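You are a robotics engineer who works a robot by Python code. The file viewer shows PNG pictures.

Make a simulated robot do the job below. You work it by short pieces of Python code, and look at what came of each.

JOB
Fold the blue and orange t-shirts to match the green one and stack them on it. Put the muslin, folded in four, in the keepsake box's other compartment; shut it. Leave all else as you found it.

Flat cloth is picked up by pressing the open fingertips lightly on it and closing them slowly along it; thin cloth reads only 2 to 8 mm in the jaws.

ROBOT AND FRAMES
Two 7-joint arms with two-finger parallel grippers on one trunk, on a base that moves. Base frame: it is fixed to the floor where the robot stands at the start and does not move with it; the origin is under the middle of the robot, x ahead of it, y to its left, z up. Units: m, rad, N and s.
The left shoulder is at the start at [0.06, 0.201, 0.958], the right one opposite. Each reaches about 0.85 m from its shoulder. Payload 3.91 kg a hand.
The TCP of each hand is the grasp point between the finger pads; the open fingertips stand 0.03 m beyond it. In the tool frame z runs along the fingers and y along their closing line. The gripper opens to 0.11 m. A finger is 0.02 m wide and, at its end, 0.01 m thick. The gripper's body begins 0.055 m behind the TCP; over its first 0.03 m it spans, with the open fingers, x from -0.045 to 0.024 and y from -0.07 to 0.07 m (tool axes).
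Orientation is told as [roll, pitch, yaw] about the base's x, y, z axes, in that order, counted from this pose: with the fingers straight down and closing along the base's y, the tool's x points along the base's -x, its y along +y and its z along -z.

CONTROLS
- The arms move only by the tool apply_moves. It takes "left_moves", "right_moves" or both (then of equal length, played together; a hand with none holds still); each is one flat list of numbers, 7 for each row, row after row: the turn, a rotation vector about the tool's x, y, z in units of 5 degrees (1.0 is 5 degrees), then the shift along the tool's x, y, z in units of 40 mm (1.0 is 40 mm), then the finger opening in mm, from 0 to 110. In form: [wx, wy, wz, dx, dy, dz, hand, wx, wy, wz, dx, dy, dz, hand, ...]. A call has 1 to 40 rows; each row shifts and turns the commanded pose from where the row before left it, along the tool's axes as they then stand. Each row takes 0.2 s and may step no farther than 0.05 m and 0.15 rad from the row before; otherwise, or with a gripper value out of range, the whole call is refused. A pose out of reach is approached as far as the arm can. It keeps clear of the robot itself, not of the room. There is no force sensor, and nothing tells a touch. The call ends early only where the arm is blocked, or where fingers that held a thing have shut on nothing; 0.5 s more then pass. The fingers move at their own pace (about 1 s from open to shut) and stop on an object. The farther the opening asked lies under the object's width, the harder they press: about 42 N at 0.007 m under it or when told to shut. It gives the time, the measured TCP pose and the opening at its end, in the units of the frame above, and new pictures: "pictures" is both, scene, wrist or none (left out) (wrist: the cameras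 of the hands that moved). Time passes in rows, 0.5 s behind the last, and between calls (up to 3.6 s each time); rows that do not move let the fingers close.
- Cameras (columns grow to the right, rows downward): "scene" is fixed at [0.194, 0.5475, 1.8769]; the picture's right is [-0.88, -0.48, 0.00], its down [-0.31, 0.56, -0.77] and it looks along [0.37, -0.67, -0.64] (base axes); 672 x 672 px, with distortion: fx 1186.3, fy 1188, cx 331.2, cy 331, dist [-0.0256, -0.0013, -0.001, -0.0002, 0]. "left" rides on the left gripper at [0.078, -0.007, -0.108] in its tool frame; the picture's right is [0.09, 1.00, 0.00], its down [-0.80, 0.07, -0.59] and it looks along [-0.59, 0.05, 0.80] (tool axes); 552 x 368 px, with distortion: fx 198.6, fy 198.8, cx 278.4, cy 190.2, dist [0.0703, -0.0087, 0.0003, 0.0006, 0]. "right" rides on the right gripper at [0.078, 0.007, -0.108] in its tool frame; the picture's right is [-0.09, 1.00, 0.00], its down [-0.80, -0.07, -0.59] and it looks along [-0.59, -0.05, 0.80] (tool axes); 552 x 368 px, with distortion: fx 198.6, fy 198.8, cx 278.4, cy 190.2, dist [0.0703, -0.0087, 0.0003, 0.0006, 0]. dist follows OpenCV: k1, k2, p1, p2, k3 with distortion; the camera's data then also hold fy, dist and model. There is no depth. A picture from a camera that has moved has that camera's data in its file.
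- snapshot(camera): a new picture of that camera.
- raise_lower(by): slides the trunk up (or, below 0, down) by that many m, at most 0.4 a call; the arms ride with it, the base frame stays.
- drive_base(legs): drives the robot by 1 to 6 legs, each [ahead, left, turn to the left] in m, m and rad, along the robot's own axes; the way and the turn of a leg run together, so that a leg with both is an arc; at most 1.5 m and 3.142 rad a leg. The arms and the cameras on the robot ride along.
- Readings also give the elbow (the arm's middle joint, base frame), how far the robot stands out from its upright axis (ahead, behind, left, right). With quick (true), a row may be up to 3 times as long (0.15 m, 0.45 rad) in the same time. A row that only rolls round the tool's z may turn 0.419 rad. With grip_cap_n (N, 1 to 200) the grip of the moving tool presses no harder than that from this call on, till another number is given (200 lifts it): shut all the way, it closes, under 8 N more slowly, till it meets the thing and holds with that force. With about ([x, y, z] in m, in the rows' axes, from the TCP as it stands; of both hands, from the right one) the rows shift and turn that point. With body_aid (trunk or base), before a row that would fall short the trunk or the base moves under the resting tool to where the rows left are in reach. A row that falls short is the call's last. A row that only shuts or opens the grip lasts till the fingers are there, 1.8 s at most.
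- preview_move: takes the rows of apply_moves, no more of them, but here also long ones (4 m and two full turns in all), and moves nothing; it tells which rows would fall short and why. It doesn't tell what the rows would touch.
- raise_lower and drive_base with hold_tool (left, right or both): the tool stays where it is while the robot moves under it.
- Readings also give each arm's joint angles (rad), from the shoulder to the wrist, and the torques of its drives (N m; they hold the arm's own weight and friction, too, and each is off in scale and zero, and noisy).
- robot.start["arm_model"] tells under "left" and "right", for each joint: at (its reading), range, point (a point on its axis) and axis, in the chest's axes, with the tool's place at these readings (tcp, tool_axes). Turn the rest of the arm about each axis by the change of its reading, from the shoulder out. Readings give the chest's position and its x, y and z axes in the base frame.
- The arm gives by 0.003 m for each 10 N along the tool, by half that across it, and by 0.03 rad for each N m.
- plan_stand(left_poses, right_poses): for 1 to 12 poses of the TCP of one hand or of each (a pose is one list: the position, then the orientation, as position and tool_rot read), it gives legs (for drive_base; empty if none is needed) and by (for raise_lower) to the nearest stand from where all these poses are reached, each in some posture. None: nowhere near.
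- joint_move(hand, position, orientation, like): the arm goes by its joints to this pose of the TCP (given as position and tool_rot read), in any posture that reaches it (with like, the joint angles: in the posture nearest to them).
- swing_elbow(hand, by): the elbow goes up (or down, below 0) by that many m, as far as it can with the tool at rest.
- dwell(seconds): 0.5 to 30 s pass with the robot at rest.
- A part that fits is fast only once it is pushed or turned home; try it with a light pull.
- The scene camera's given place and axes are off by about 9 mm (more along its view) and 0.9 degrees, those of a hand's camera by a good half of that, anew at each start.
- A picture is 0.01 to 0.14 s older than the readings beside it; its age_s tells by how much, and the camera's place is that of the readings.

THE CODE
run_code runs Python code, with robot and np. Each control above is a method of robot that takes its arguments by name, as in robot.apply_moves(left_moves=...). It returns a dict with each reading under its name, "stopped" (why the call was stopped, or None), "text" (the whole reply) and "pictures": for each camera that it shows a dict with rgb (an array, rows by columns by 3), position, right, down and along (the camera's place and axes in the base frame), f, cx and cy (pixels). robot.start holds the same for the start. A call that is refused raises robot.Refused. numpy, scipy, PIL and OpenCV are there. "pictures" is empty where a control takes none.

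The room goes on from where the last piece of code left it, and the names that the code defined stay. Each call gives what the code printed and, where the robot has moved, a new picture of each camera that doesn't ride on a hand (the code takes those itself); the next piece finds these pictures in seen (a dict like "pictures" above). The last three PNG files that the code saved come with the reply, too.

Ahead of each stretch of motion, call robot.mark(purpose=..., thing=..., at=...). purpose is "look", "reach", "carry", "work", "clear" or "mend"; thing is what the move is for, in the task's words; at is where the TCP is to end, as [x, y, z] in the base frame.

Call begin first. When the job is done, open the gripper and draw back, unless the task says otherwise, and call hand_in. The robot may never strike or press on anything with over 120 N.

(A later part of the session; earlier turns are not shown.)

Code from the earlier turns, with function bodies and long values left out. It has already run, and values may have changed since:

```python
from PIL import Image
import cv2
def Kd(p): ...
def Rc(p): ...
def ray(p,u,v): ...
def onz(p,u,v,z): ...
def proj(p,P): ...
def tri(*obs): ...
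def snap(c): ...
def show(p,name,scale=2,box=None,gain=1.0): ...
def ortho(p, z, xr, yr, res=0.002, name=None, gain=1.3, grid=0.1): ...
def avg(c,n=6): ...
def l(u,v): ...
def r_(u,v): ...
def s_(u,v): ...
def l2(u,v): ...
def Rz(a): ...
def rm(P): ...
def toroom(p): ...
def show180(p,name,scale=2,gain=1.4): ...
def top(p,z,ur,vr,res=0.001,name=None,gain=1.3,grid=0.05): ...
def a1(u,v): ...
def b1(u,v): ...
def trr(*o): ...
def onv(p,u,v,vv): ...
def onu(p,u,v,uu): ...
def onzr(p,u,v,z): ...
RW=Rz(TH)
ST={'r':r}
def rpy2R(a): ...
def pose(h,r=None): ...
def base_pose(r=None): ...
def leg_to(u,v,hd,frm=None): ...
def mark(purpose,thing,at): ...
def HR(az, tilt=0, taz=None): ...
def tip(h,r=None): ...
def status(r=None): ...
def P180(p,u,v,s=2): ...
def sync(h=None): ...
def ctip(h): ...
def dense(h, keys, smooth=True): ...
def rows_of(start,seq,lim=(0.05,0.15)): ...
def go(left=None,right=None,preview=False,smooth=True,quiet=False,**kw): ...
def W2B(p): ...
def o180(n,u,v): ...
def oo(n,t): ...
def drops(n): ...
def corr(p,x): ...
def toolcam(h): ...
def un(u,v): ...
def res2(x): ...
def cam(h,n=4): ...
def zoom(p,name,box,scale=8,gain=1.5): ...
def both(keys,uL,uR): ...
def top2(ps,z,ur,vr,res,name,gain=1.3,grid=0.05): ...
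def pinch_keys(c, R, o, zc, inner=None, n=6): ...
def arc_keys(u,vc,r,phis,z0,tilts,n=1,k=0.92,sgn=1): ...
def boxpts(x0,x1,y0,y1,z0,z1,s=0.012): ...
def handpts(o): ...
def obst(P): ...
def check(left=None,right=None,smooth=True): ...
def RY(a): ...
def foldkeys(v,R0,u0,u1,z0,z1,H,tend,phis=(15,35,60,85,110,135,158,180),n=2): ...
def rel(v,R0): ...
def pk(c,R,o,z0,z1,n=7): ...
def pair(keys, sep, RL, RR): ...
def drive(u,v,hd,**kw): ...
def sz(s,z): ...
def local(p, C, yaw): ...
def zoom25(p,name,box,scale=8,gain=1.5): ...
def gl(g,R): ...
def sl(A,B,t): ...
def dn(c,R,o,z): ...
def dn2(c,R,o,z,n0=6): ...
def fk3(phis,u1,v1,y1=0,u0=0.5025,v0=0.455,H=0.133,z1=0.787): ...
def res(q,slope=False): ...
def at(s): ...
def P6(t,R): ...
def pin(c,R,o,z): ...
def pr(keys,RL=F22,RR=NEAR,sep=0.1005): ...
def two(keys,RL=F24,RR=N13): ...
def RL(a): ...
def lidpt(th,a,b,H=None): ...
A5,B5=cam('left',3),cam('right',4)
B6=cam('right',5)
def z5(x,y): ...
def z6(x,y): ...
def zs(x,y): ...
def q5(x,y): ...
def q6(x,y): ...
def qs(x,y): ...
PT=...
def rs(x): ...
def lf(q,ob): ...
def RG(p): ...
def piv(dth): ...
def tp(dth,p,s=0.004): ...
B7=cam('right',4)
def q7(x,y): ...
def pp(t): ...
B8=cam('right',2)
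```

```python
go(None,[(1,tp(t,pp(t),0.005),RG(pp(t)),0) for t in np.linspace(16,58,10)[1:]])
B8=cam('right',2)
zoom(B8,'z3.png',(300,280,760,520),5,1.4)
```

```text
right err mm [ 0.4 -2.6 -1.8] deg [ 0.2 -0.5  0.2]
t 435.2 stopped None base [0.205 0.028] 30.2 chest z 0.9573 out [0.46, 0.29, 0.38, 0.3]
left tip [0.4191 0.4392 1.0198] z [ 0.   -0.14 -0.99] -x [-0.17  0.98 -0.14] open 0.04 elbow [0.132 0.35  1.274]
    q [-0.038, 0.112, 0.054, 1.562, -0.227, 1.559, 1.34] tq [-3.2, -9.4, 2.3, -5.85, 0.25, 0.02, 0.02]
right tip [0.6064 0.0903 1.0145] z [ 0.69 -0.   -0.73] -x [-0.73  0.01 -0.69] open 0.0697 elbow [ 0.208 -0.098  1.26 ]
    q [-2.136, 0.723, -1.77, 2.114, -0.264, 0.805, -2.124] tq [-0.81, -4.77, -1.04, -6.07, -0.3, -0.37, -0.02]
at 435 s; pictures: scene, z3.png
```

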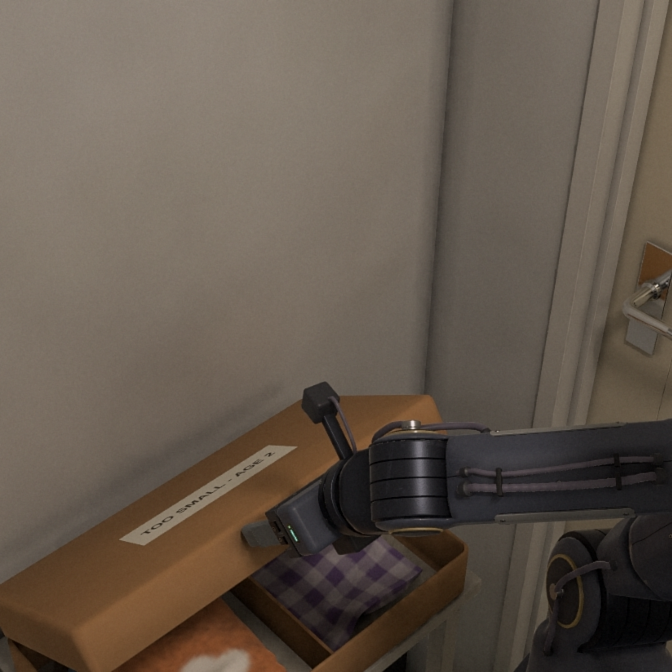

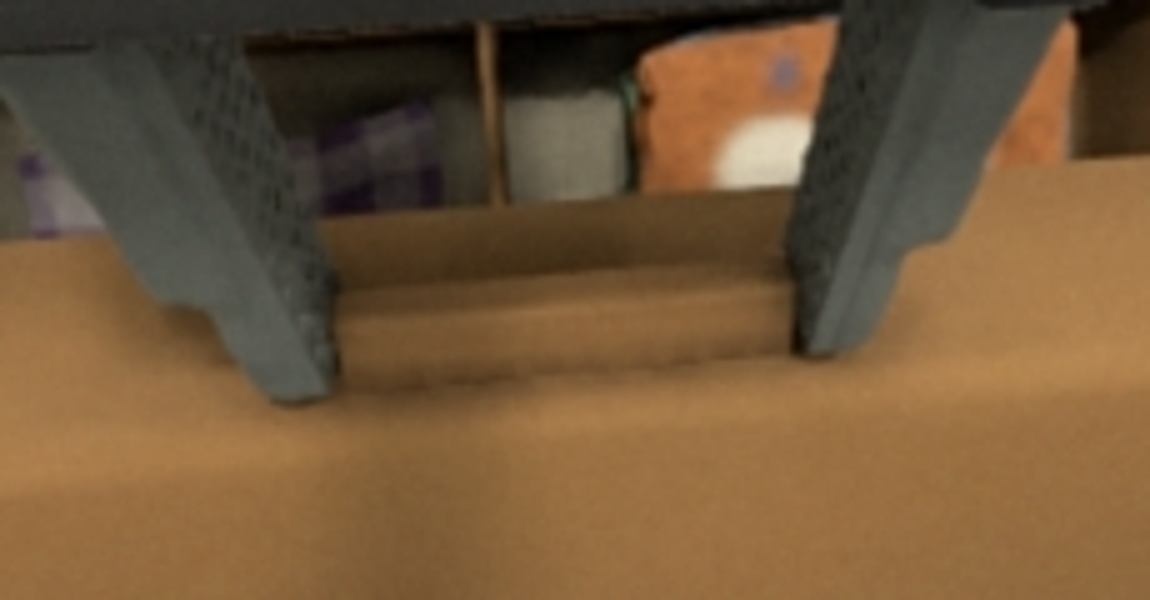

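```python
kR=[(1,tp(t,pp(t),0.005-0.001*(t-58)/30),RG(pp(t)),0) for t in np.linspace(58,87,9)[1:]]
r=go(None,kR+[(2,tp(93,pp(93)),RG(pp(93)),0)],preview=True)
if 'every row' in r['text']:
    go(None,kR)
    B8=cam('right',2);A8=cam('left',2)
    zoom(B8,'z3.png',(300,280,760,520),5,1.4)
    S=avg('scene',2)
    Image.fromarray(np.clip(S['rgb'][380:672,100:520]*1.6,0,255).astype(np.uint8)).resize((1260,876),Image.BICUBIC).save('s2.png')
```

```text
every row is in reach
right err mm [ 0.8 -1.9 -2.1] deg [ 0.1 -0.5 -0. ]
t 439.0 stopped None base [0.205 0.028] 30.2 chest z 0.9578 out [0.46, 0.29, 0.38, 0.29]
left tip [0.4192 0.4392 1.0199] z [ 0.   -0.14 -0.99] -x [-0.17  0.98 -0.14] open 0.04 elbow [0.132 0.35  1.274]
    q [-0.038, 0.112, 0.054, 1.564, -0.227, 1.557, 1.34] tq [-3.1, -8.91, 2.26, -5.79, 0.3, 0.02, 0.01]
right tip [0.5421 0.0916 0.8976] z [ 0.65 -0.01 -0.76] -x [-0.76  0.01 -0.65] open 0.0698 elbow [ 0.337 -0.123  1.295]
    q [-1.738, 0.368, -0.855, 2.382, -0.897, 0.883, -1.107] tq [-0.88, -3.7, 0.54, -4.42, -0.52, 0.31, -0.08]
at 439 s; pictures: scene, z3.png, s2.png
```

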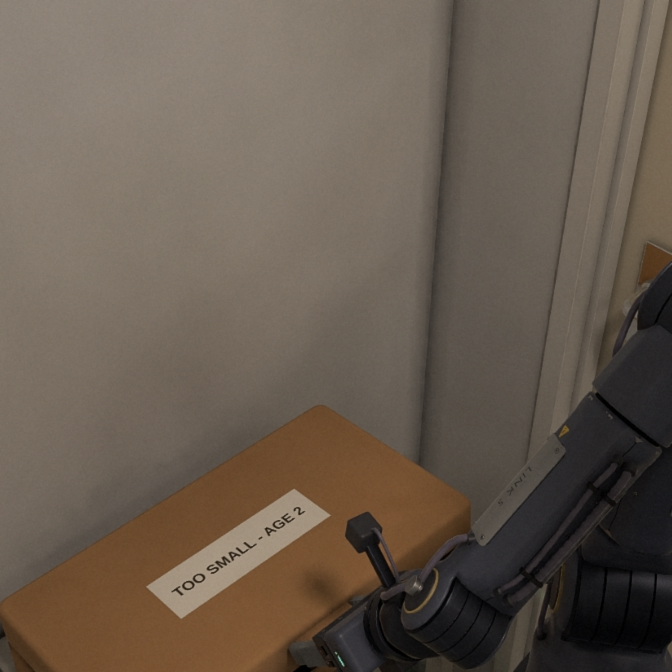

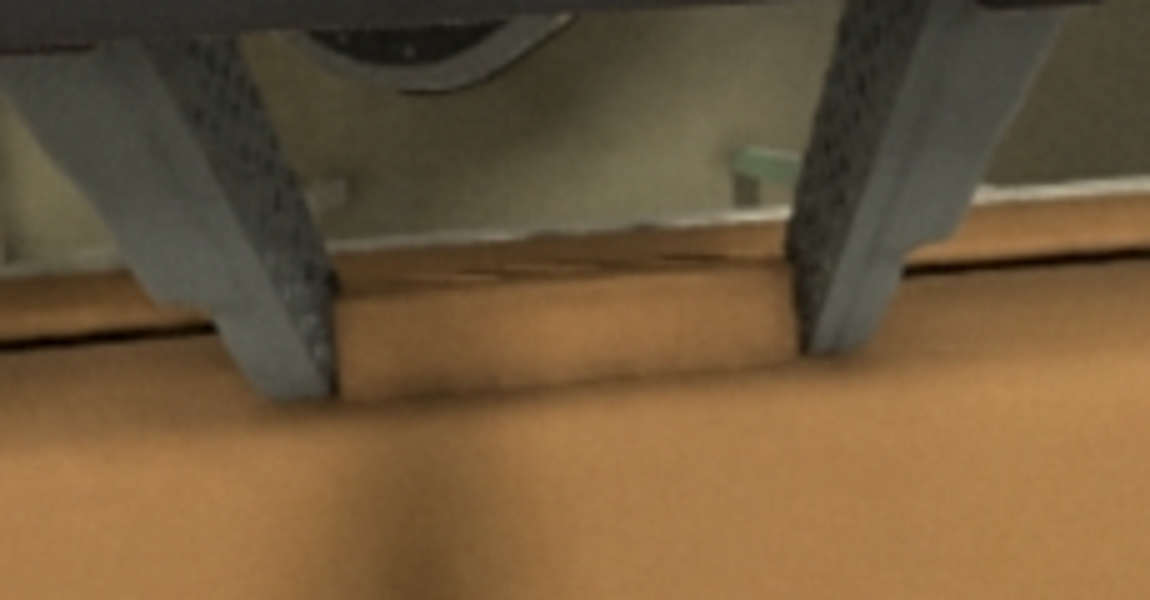

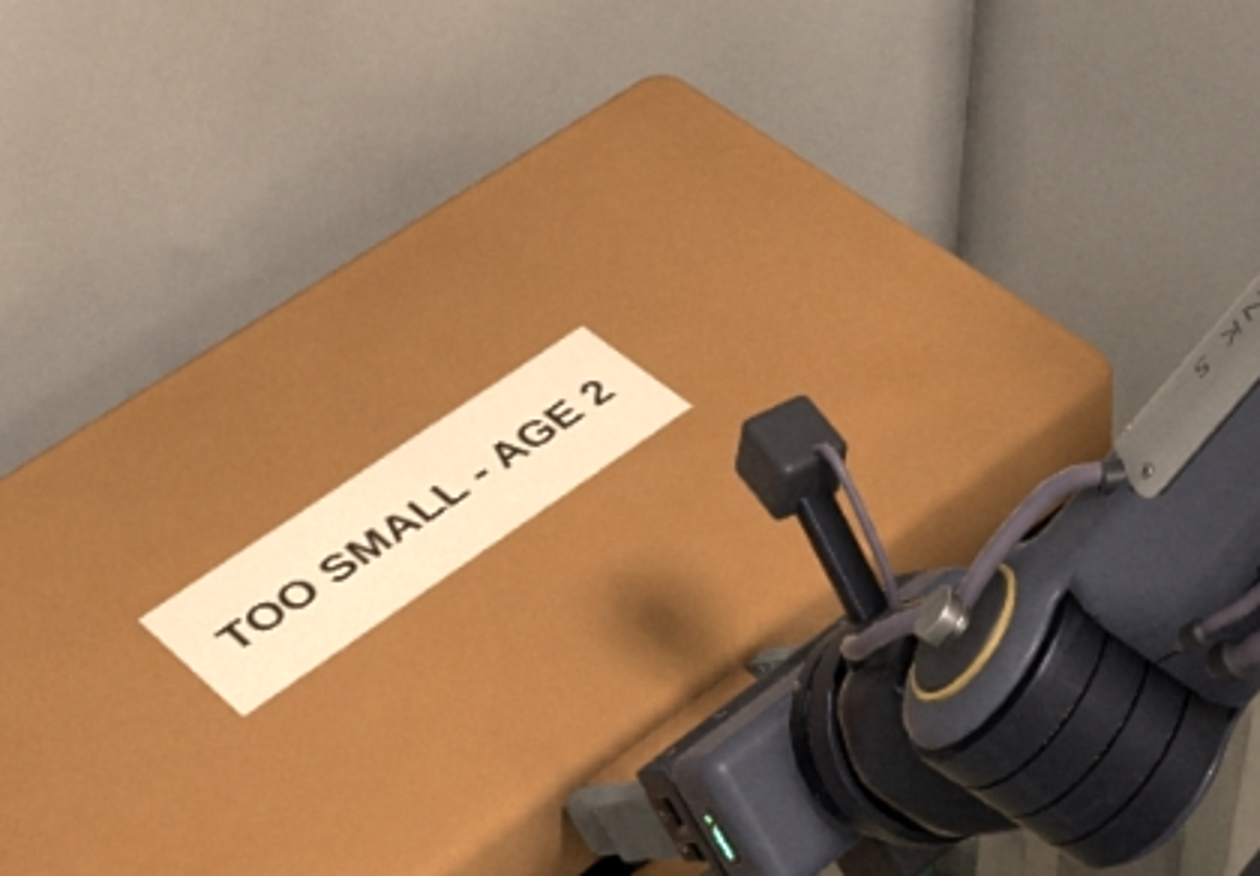

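```python
go(None,[(2,tp(91,50),RG(50),0),(2,tp(93,50),RG(50),0)])
B8=cam('right',2)
show180(B8,'r.png')
S=avg('scene',2)
Image.fromarray(np.clip(S['rgb'][380:672,0:520]*1.6,0,255).astype(np.uint8)).resize((1300,730),Image.BICUBIC).save('s2.png')
```

```text
right err mm [ 1.  -1.9 -1.1] deg [ 0.1 -0.3 -0. ]
t 440.2 stopped None base [0.205 0.028] 30.2 chest z 0.9578 out [0.46, 0.29, 0.38, 0.29]
left tip [0.4193 0.4391 1.0198] z [ 0.   -0.14 -0.99] -x [-0.17  0.98 -0.14] open 0.04 elbow [0.132 0.35  1.274]
    q [-0.038, 0.112, 0.054, 1.564, -0.227, 1.557, 1.34] tq [-3.21, -8.84, 2.25, -5.85, 0.28, 0.05, 0.04]
right tip [0.5368 0.0917 0.8712] z [ 0.65 -0.01 -0.76] -x [-0.76  0.01 -0.65] open 0.0698 elbow [ 0.321 -0.093  1.293]
    q [-1.698, 0.468, -0.826, 2.421, -0.901, 0.768, -1.033] tq [-1.3, -3.79, 0.43, -4.08, -0.4, 0.03, -0.05]
at 440 s; pictures: scene, r.png, s2.png
```

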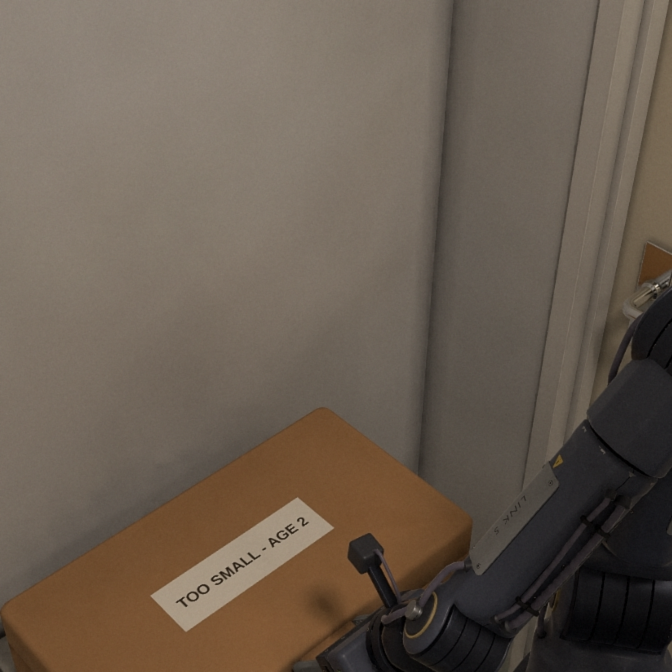

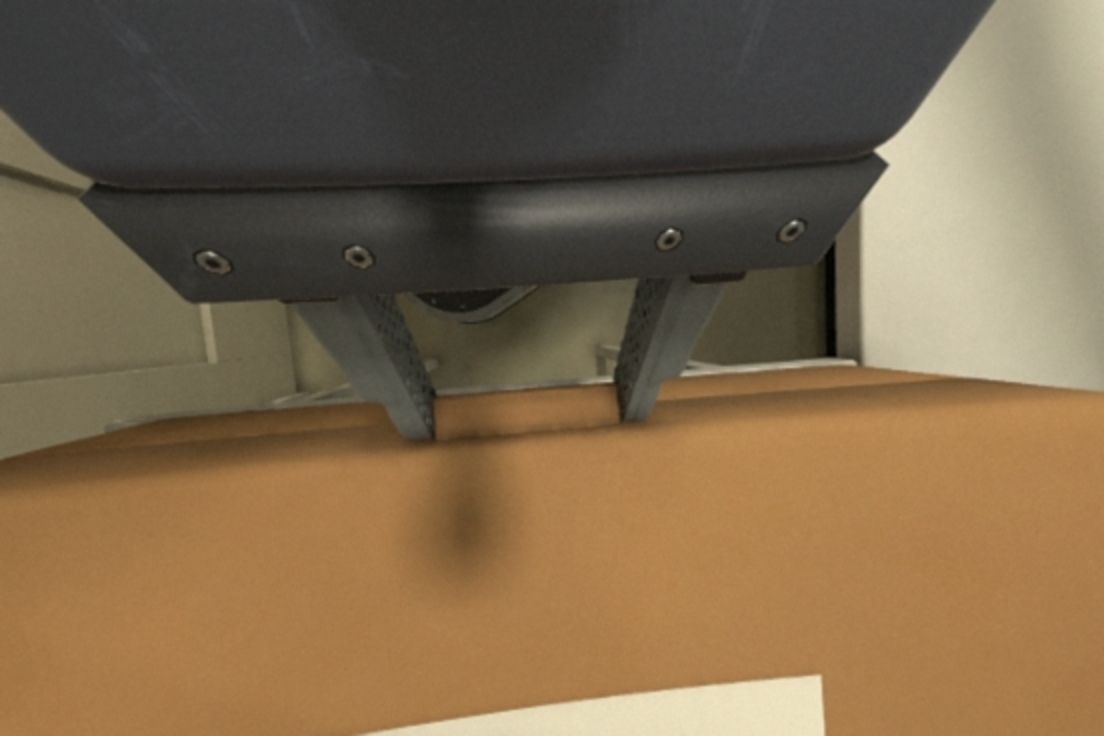

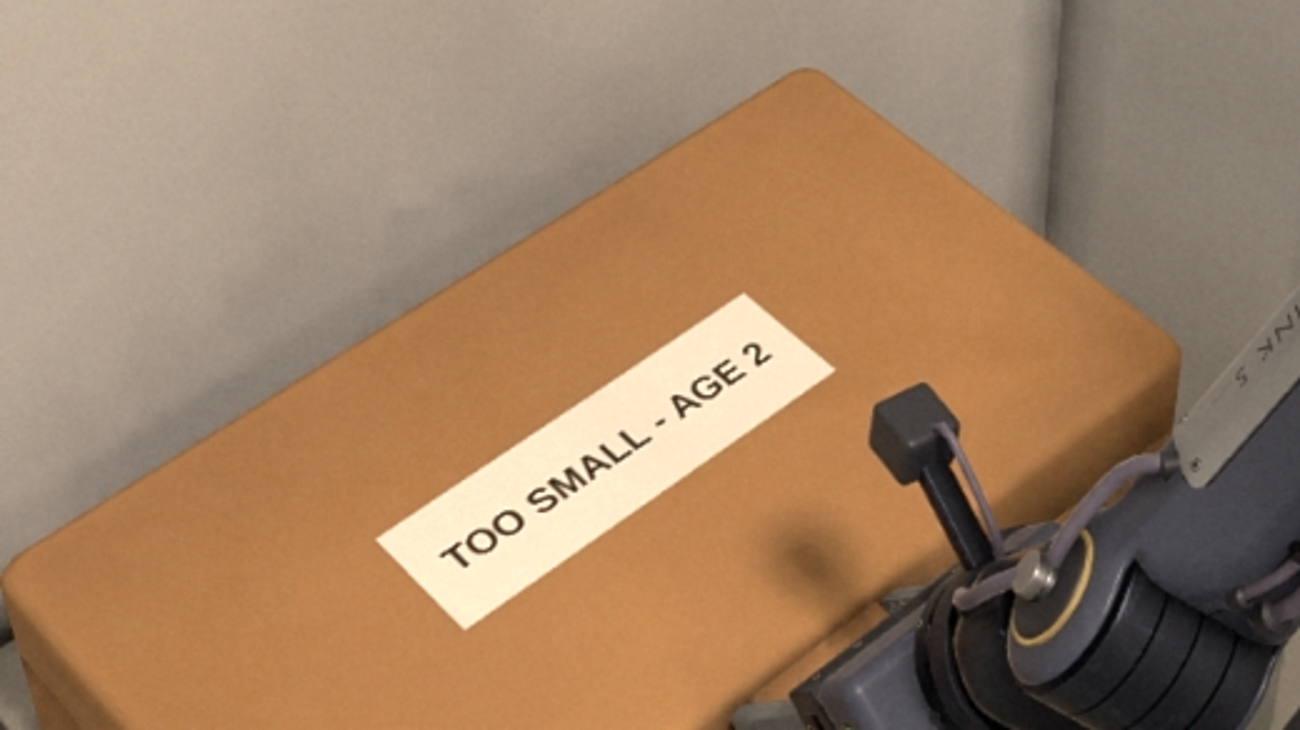

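```python
z0=tip('right')[2]
go(None,[(2,tp(93.7,50),RG(50),0)])
print('moved mm',(tip('right')[2]-z0)*1000)
S2=avg('scene',2)
d=np.abs(S2['rgb'].astype(float)-S['rgb'].astype(float)).mean(2)
g=lambda p:cv2.cvtColor(np.clip(p['rgb'],0,255).astype(np.uint8),cv2.COLOR_RGB2GRAY).astype(np.float32)
print('label shift px',cv2.phaseCorrelate(g(S)[490:640,140:340],g(S2)[490:640,140:340]))
```

```text
right err mm [ 1.4 -1.9  1.8] deg [ 0.1 -0.3 -0. ]
t 440.7 stopped None base [0.205 0.028] 30.2 chest z 0.9581 out [0.46, 0.29, 0.38, 0.29]
left tip [0.4191 0.4389 1.02  ] z [ 0.   -0.14 -0.99] -x [-0.17  0.98 -0.14] open 0.04 elbow [0.132 0.35  1.274]
    q [-0.038, 0.112, 0.054, 1.564, -0.227, 1.555, 1.34] tq [-3.13, -8.72, 2.22, -5.57, 0.23, -0.05, 0.02]
right tip [0.5367 0.0917 0.8708] z [ 0.65 -0.01 -0.76] -x [-0.76  0.01 -0.65] open 0.0697 elbow [ 0.32  -0.092  1.293]
    q [-1.695, 0.471, -0.824, 2.421, -0.901, 0.764, -1.031] tq [-1.08, -3.32, 1.55, -1.55, 0.59, -1.13, 0.02]
moved mm -0.39999999999995595
label shift px ((0.18928132977205792, 0.19870391690905365), 0.9218299954732259)
at 441 s; pictures: scene
```

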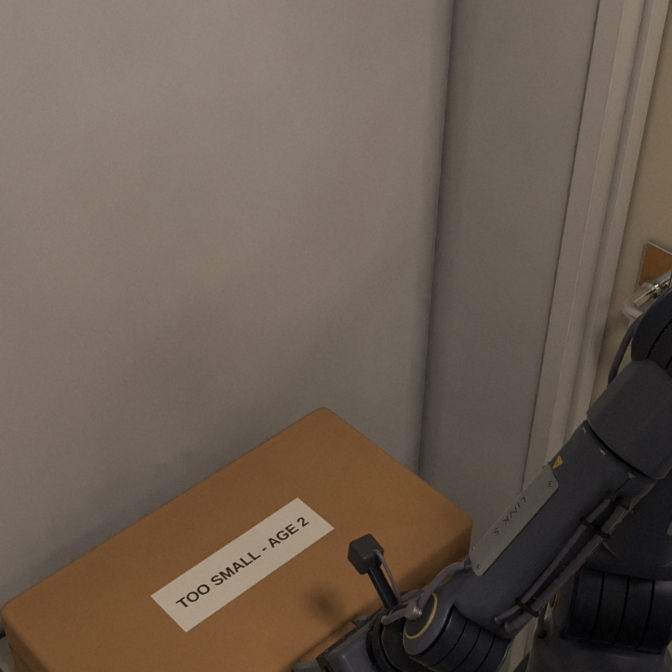

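```python
T=tp(92.8,50)
kR=[(1,T,RG(50),0),(3,T,RG(50),92),(2,T-0.03*RG(50)[:,2],RG(52),92),(6,[0.50,0.13,1.03],RG(62),92)]
r=go(None,kR,preview=True)
check(None,kR)
if 'every row' in r['text']:
    mark('clear','keepsake box lid',[0.50,0.13,1.03])
    go(None,kR,grip_cap_n=200)
    B9=cam('right',3);A9=cam('left',3)
    show180(B9,'r.png');show180(A9,'l.png')
    S=avg('scene',3)
    Image.fromarray(np.clip(S['rgb'][380:672,0:520]*1.6,0,255).astype(np.uint8)).resize((1300,730),Image.BICUBIC).save('s2.png')
```

```text
every row is in reach
hands (0.157, 11) {('right', 'boxF'): (0.036, 3)}
right err mm [ 2.2 -2.  -1.8] deg [-0.1  0.2  0.2]
t 443.9 stopped None base [0.205 0.028] 30.2 chest z 0.957 out [0.46, 0.29, 0.38, 0.34]
left tip [0.4195 0.4392 1.0198] z [ 0.   -0.14 -0.99] -x [-0.17  0.98 -0.14] open 0.04 elbow [0.132 0.35  1.273]
    q [-0.038, 0.112, 0.054, 1.562, -0.227, 1.559, 1.34] tq [-3.31, -9.07, 2.24, -5.79, 0.28, 0.07, 0.03]
right tip [0.5022 0.1279 1.0282] z [ 0.47 -0.01 -0.88] -x [-0.88  0.01 -0.47] open 0.0917 elbow [ 0.379 -0.179  1.289]
    q [-1.782, 0.161, -0.789, 1.92, -0.572, 1.41, -1.52] tq [-1.78, -1.31, 1.2, -5.95, -0.71, -0.08, -0.02]
at 444 s; pictures: scene, r.png, l.png, s2.png
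```

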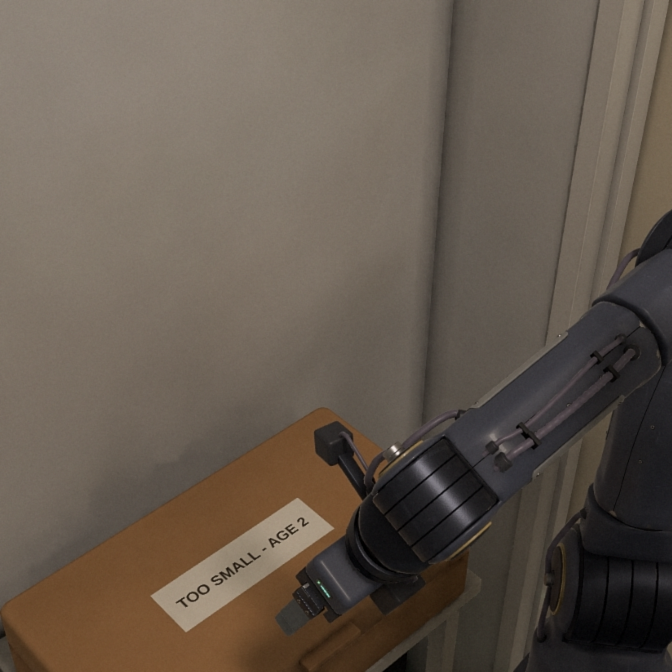

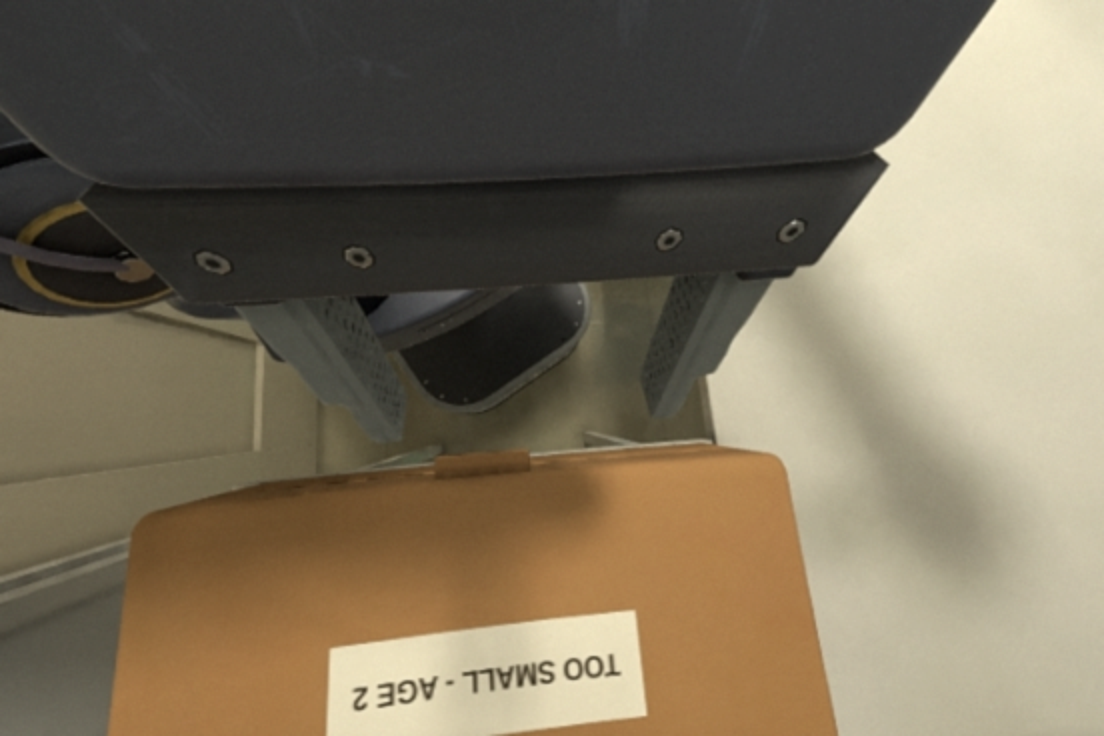

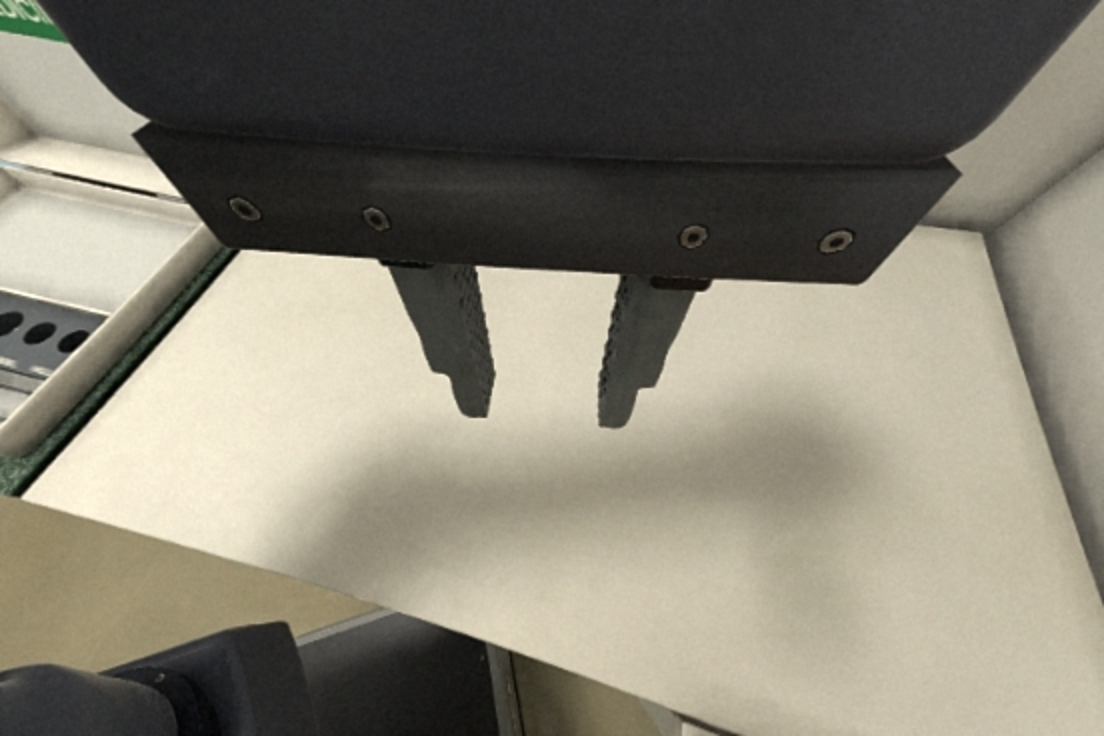

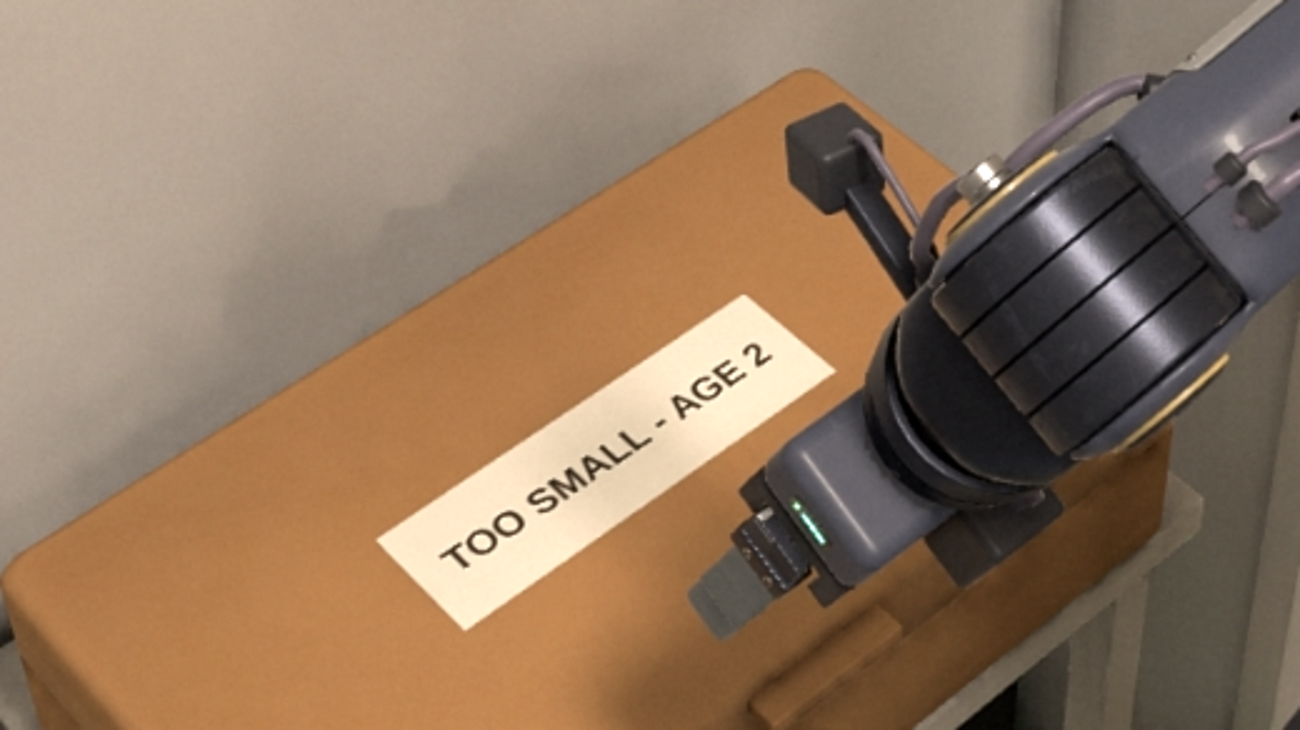

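```python
print('label shift since the press, px',cv2.phaseCorrelate(g(S2)[490:640,140:270],g(S)[490:640,140:270]))
Image.fromarray(np.clip(S['rgb'][540:672,290:500]*2.6,0,255).astype(np.uint8)).resize((1260,792),Image.BICUBIC).save('s2.png')
status()
```

```text
label shift since the press, px ((0.5180763307407261, 0.00034221064042583293), 0.9278943103743188)
t 443.9 stopped None base [0.205 0.028] 30.2 chest z 0.957 out [0.46, 0.29, 0.38, 0.34]
left tip [0.4195 0.4392 1.0198] z [ 0.   -0.14 -0.99] -x [-0.17  0.98 -0.14] open 0.04 elbow [0.132 0.35  1.273]
    q [-0.038, 0.112, 0.054, 1.562, -0.227, 1.559, 1.34] tq [-3.31, -9.07, 2.24, -5.79, 0.28, 0.07, 0.03]
right tip [0.5022 0.1279 1.0282] z [ 0.47 -0.01 -0.88] -x [-0.88  0.01 -0.47] open 0.0917 elbow [ 0.379 -0.179  1.289]
    q [-1.782, 0.161, -0.789, 1.92, -0.572, 1.41, -1.52] tq [-1.78, -1.31, 1.2, -5.95, -0.71, -0.08, -0.02]
at 444 s; pictures: s2.png
```

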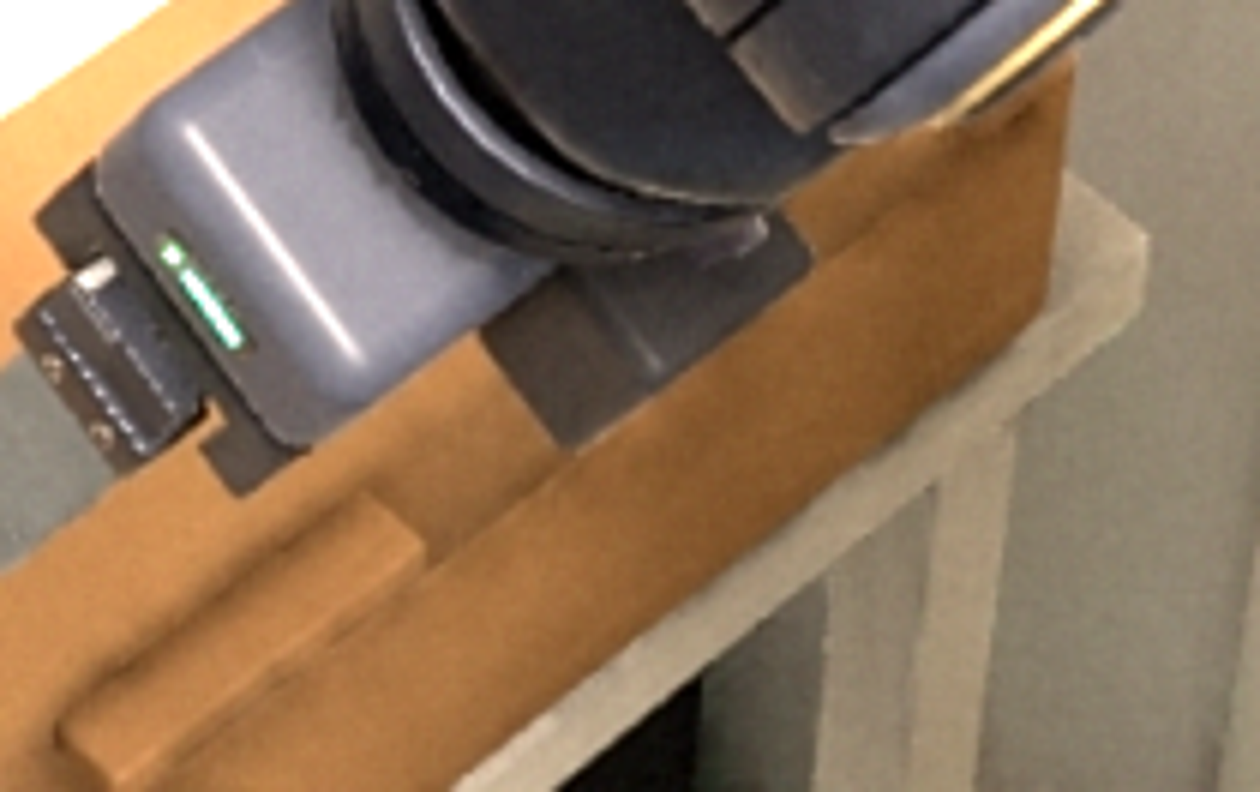

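Request:
hand_in()

```text
Handed in.
```

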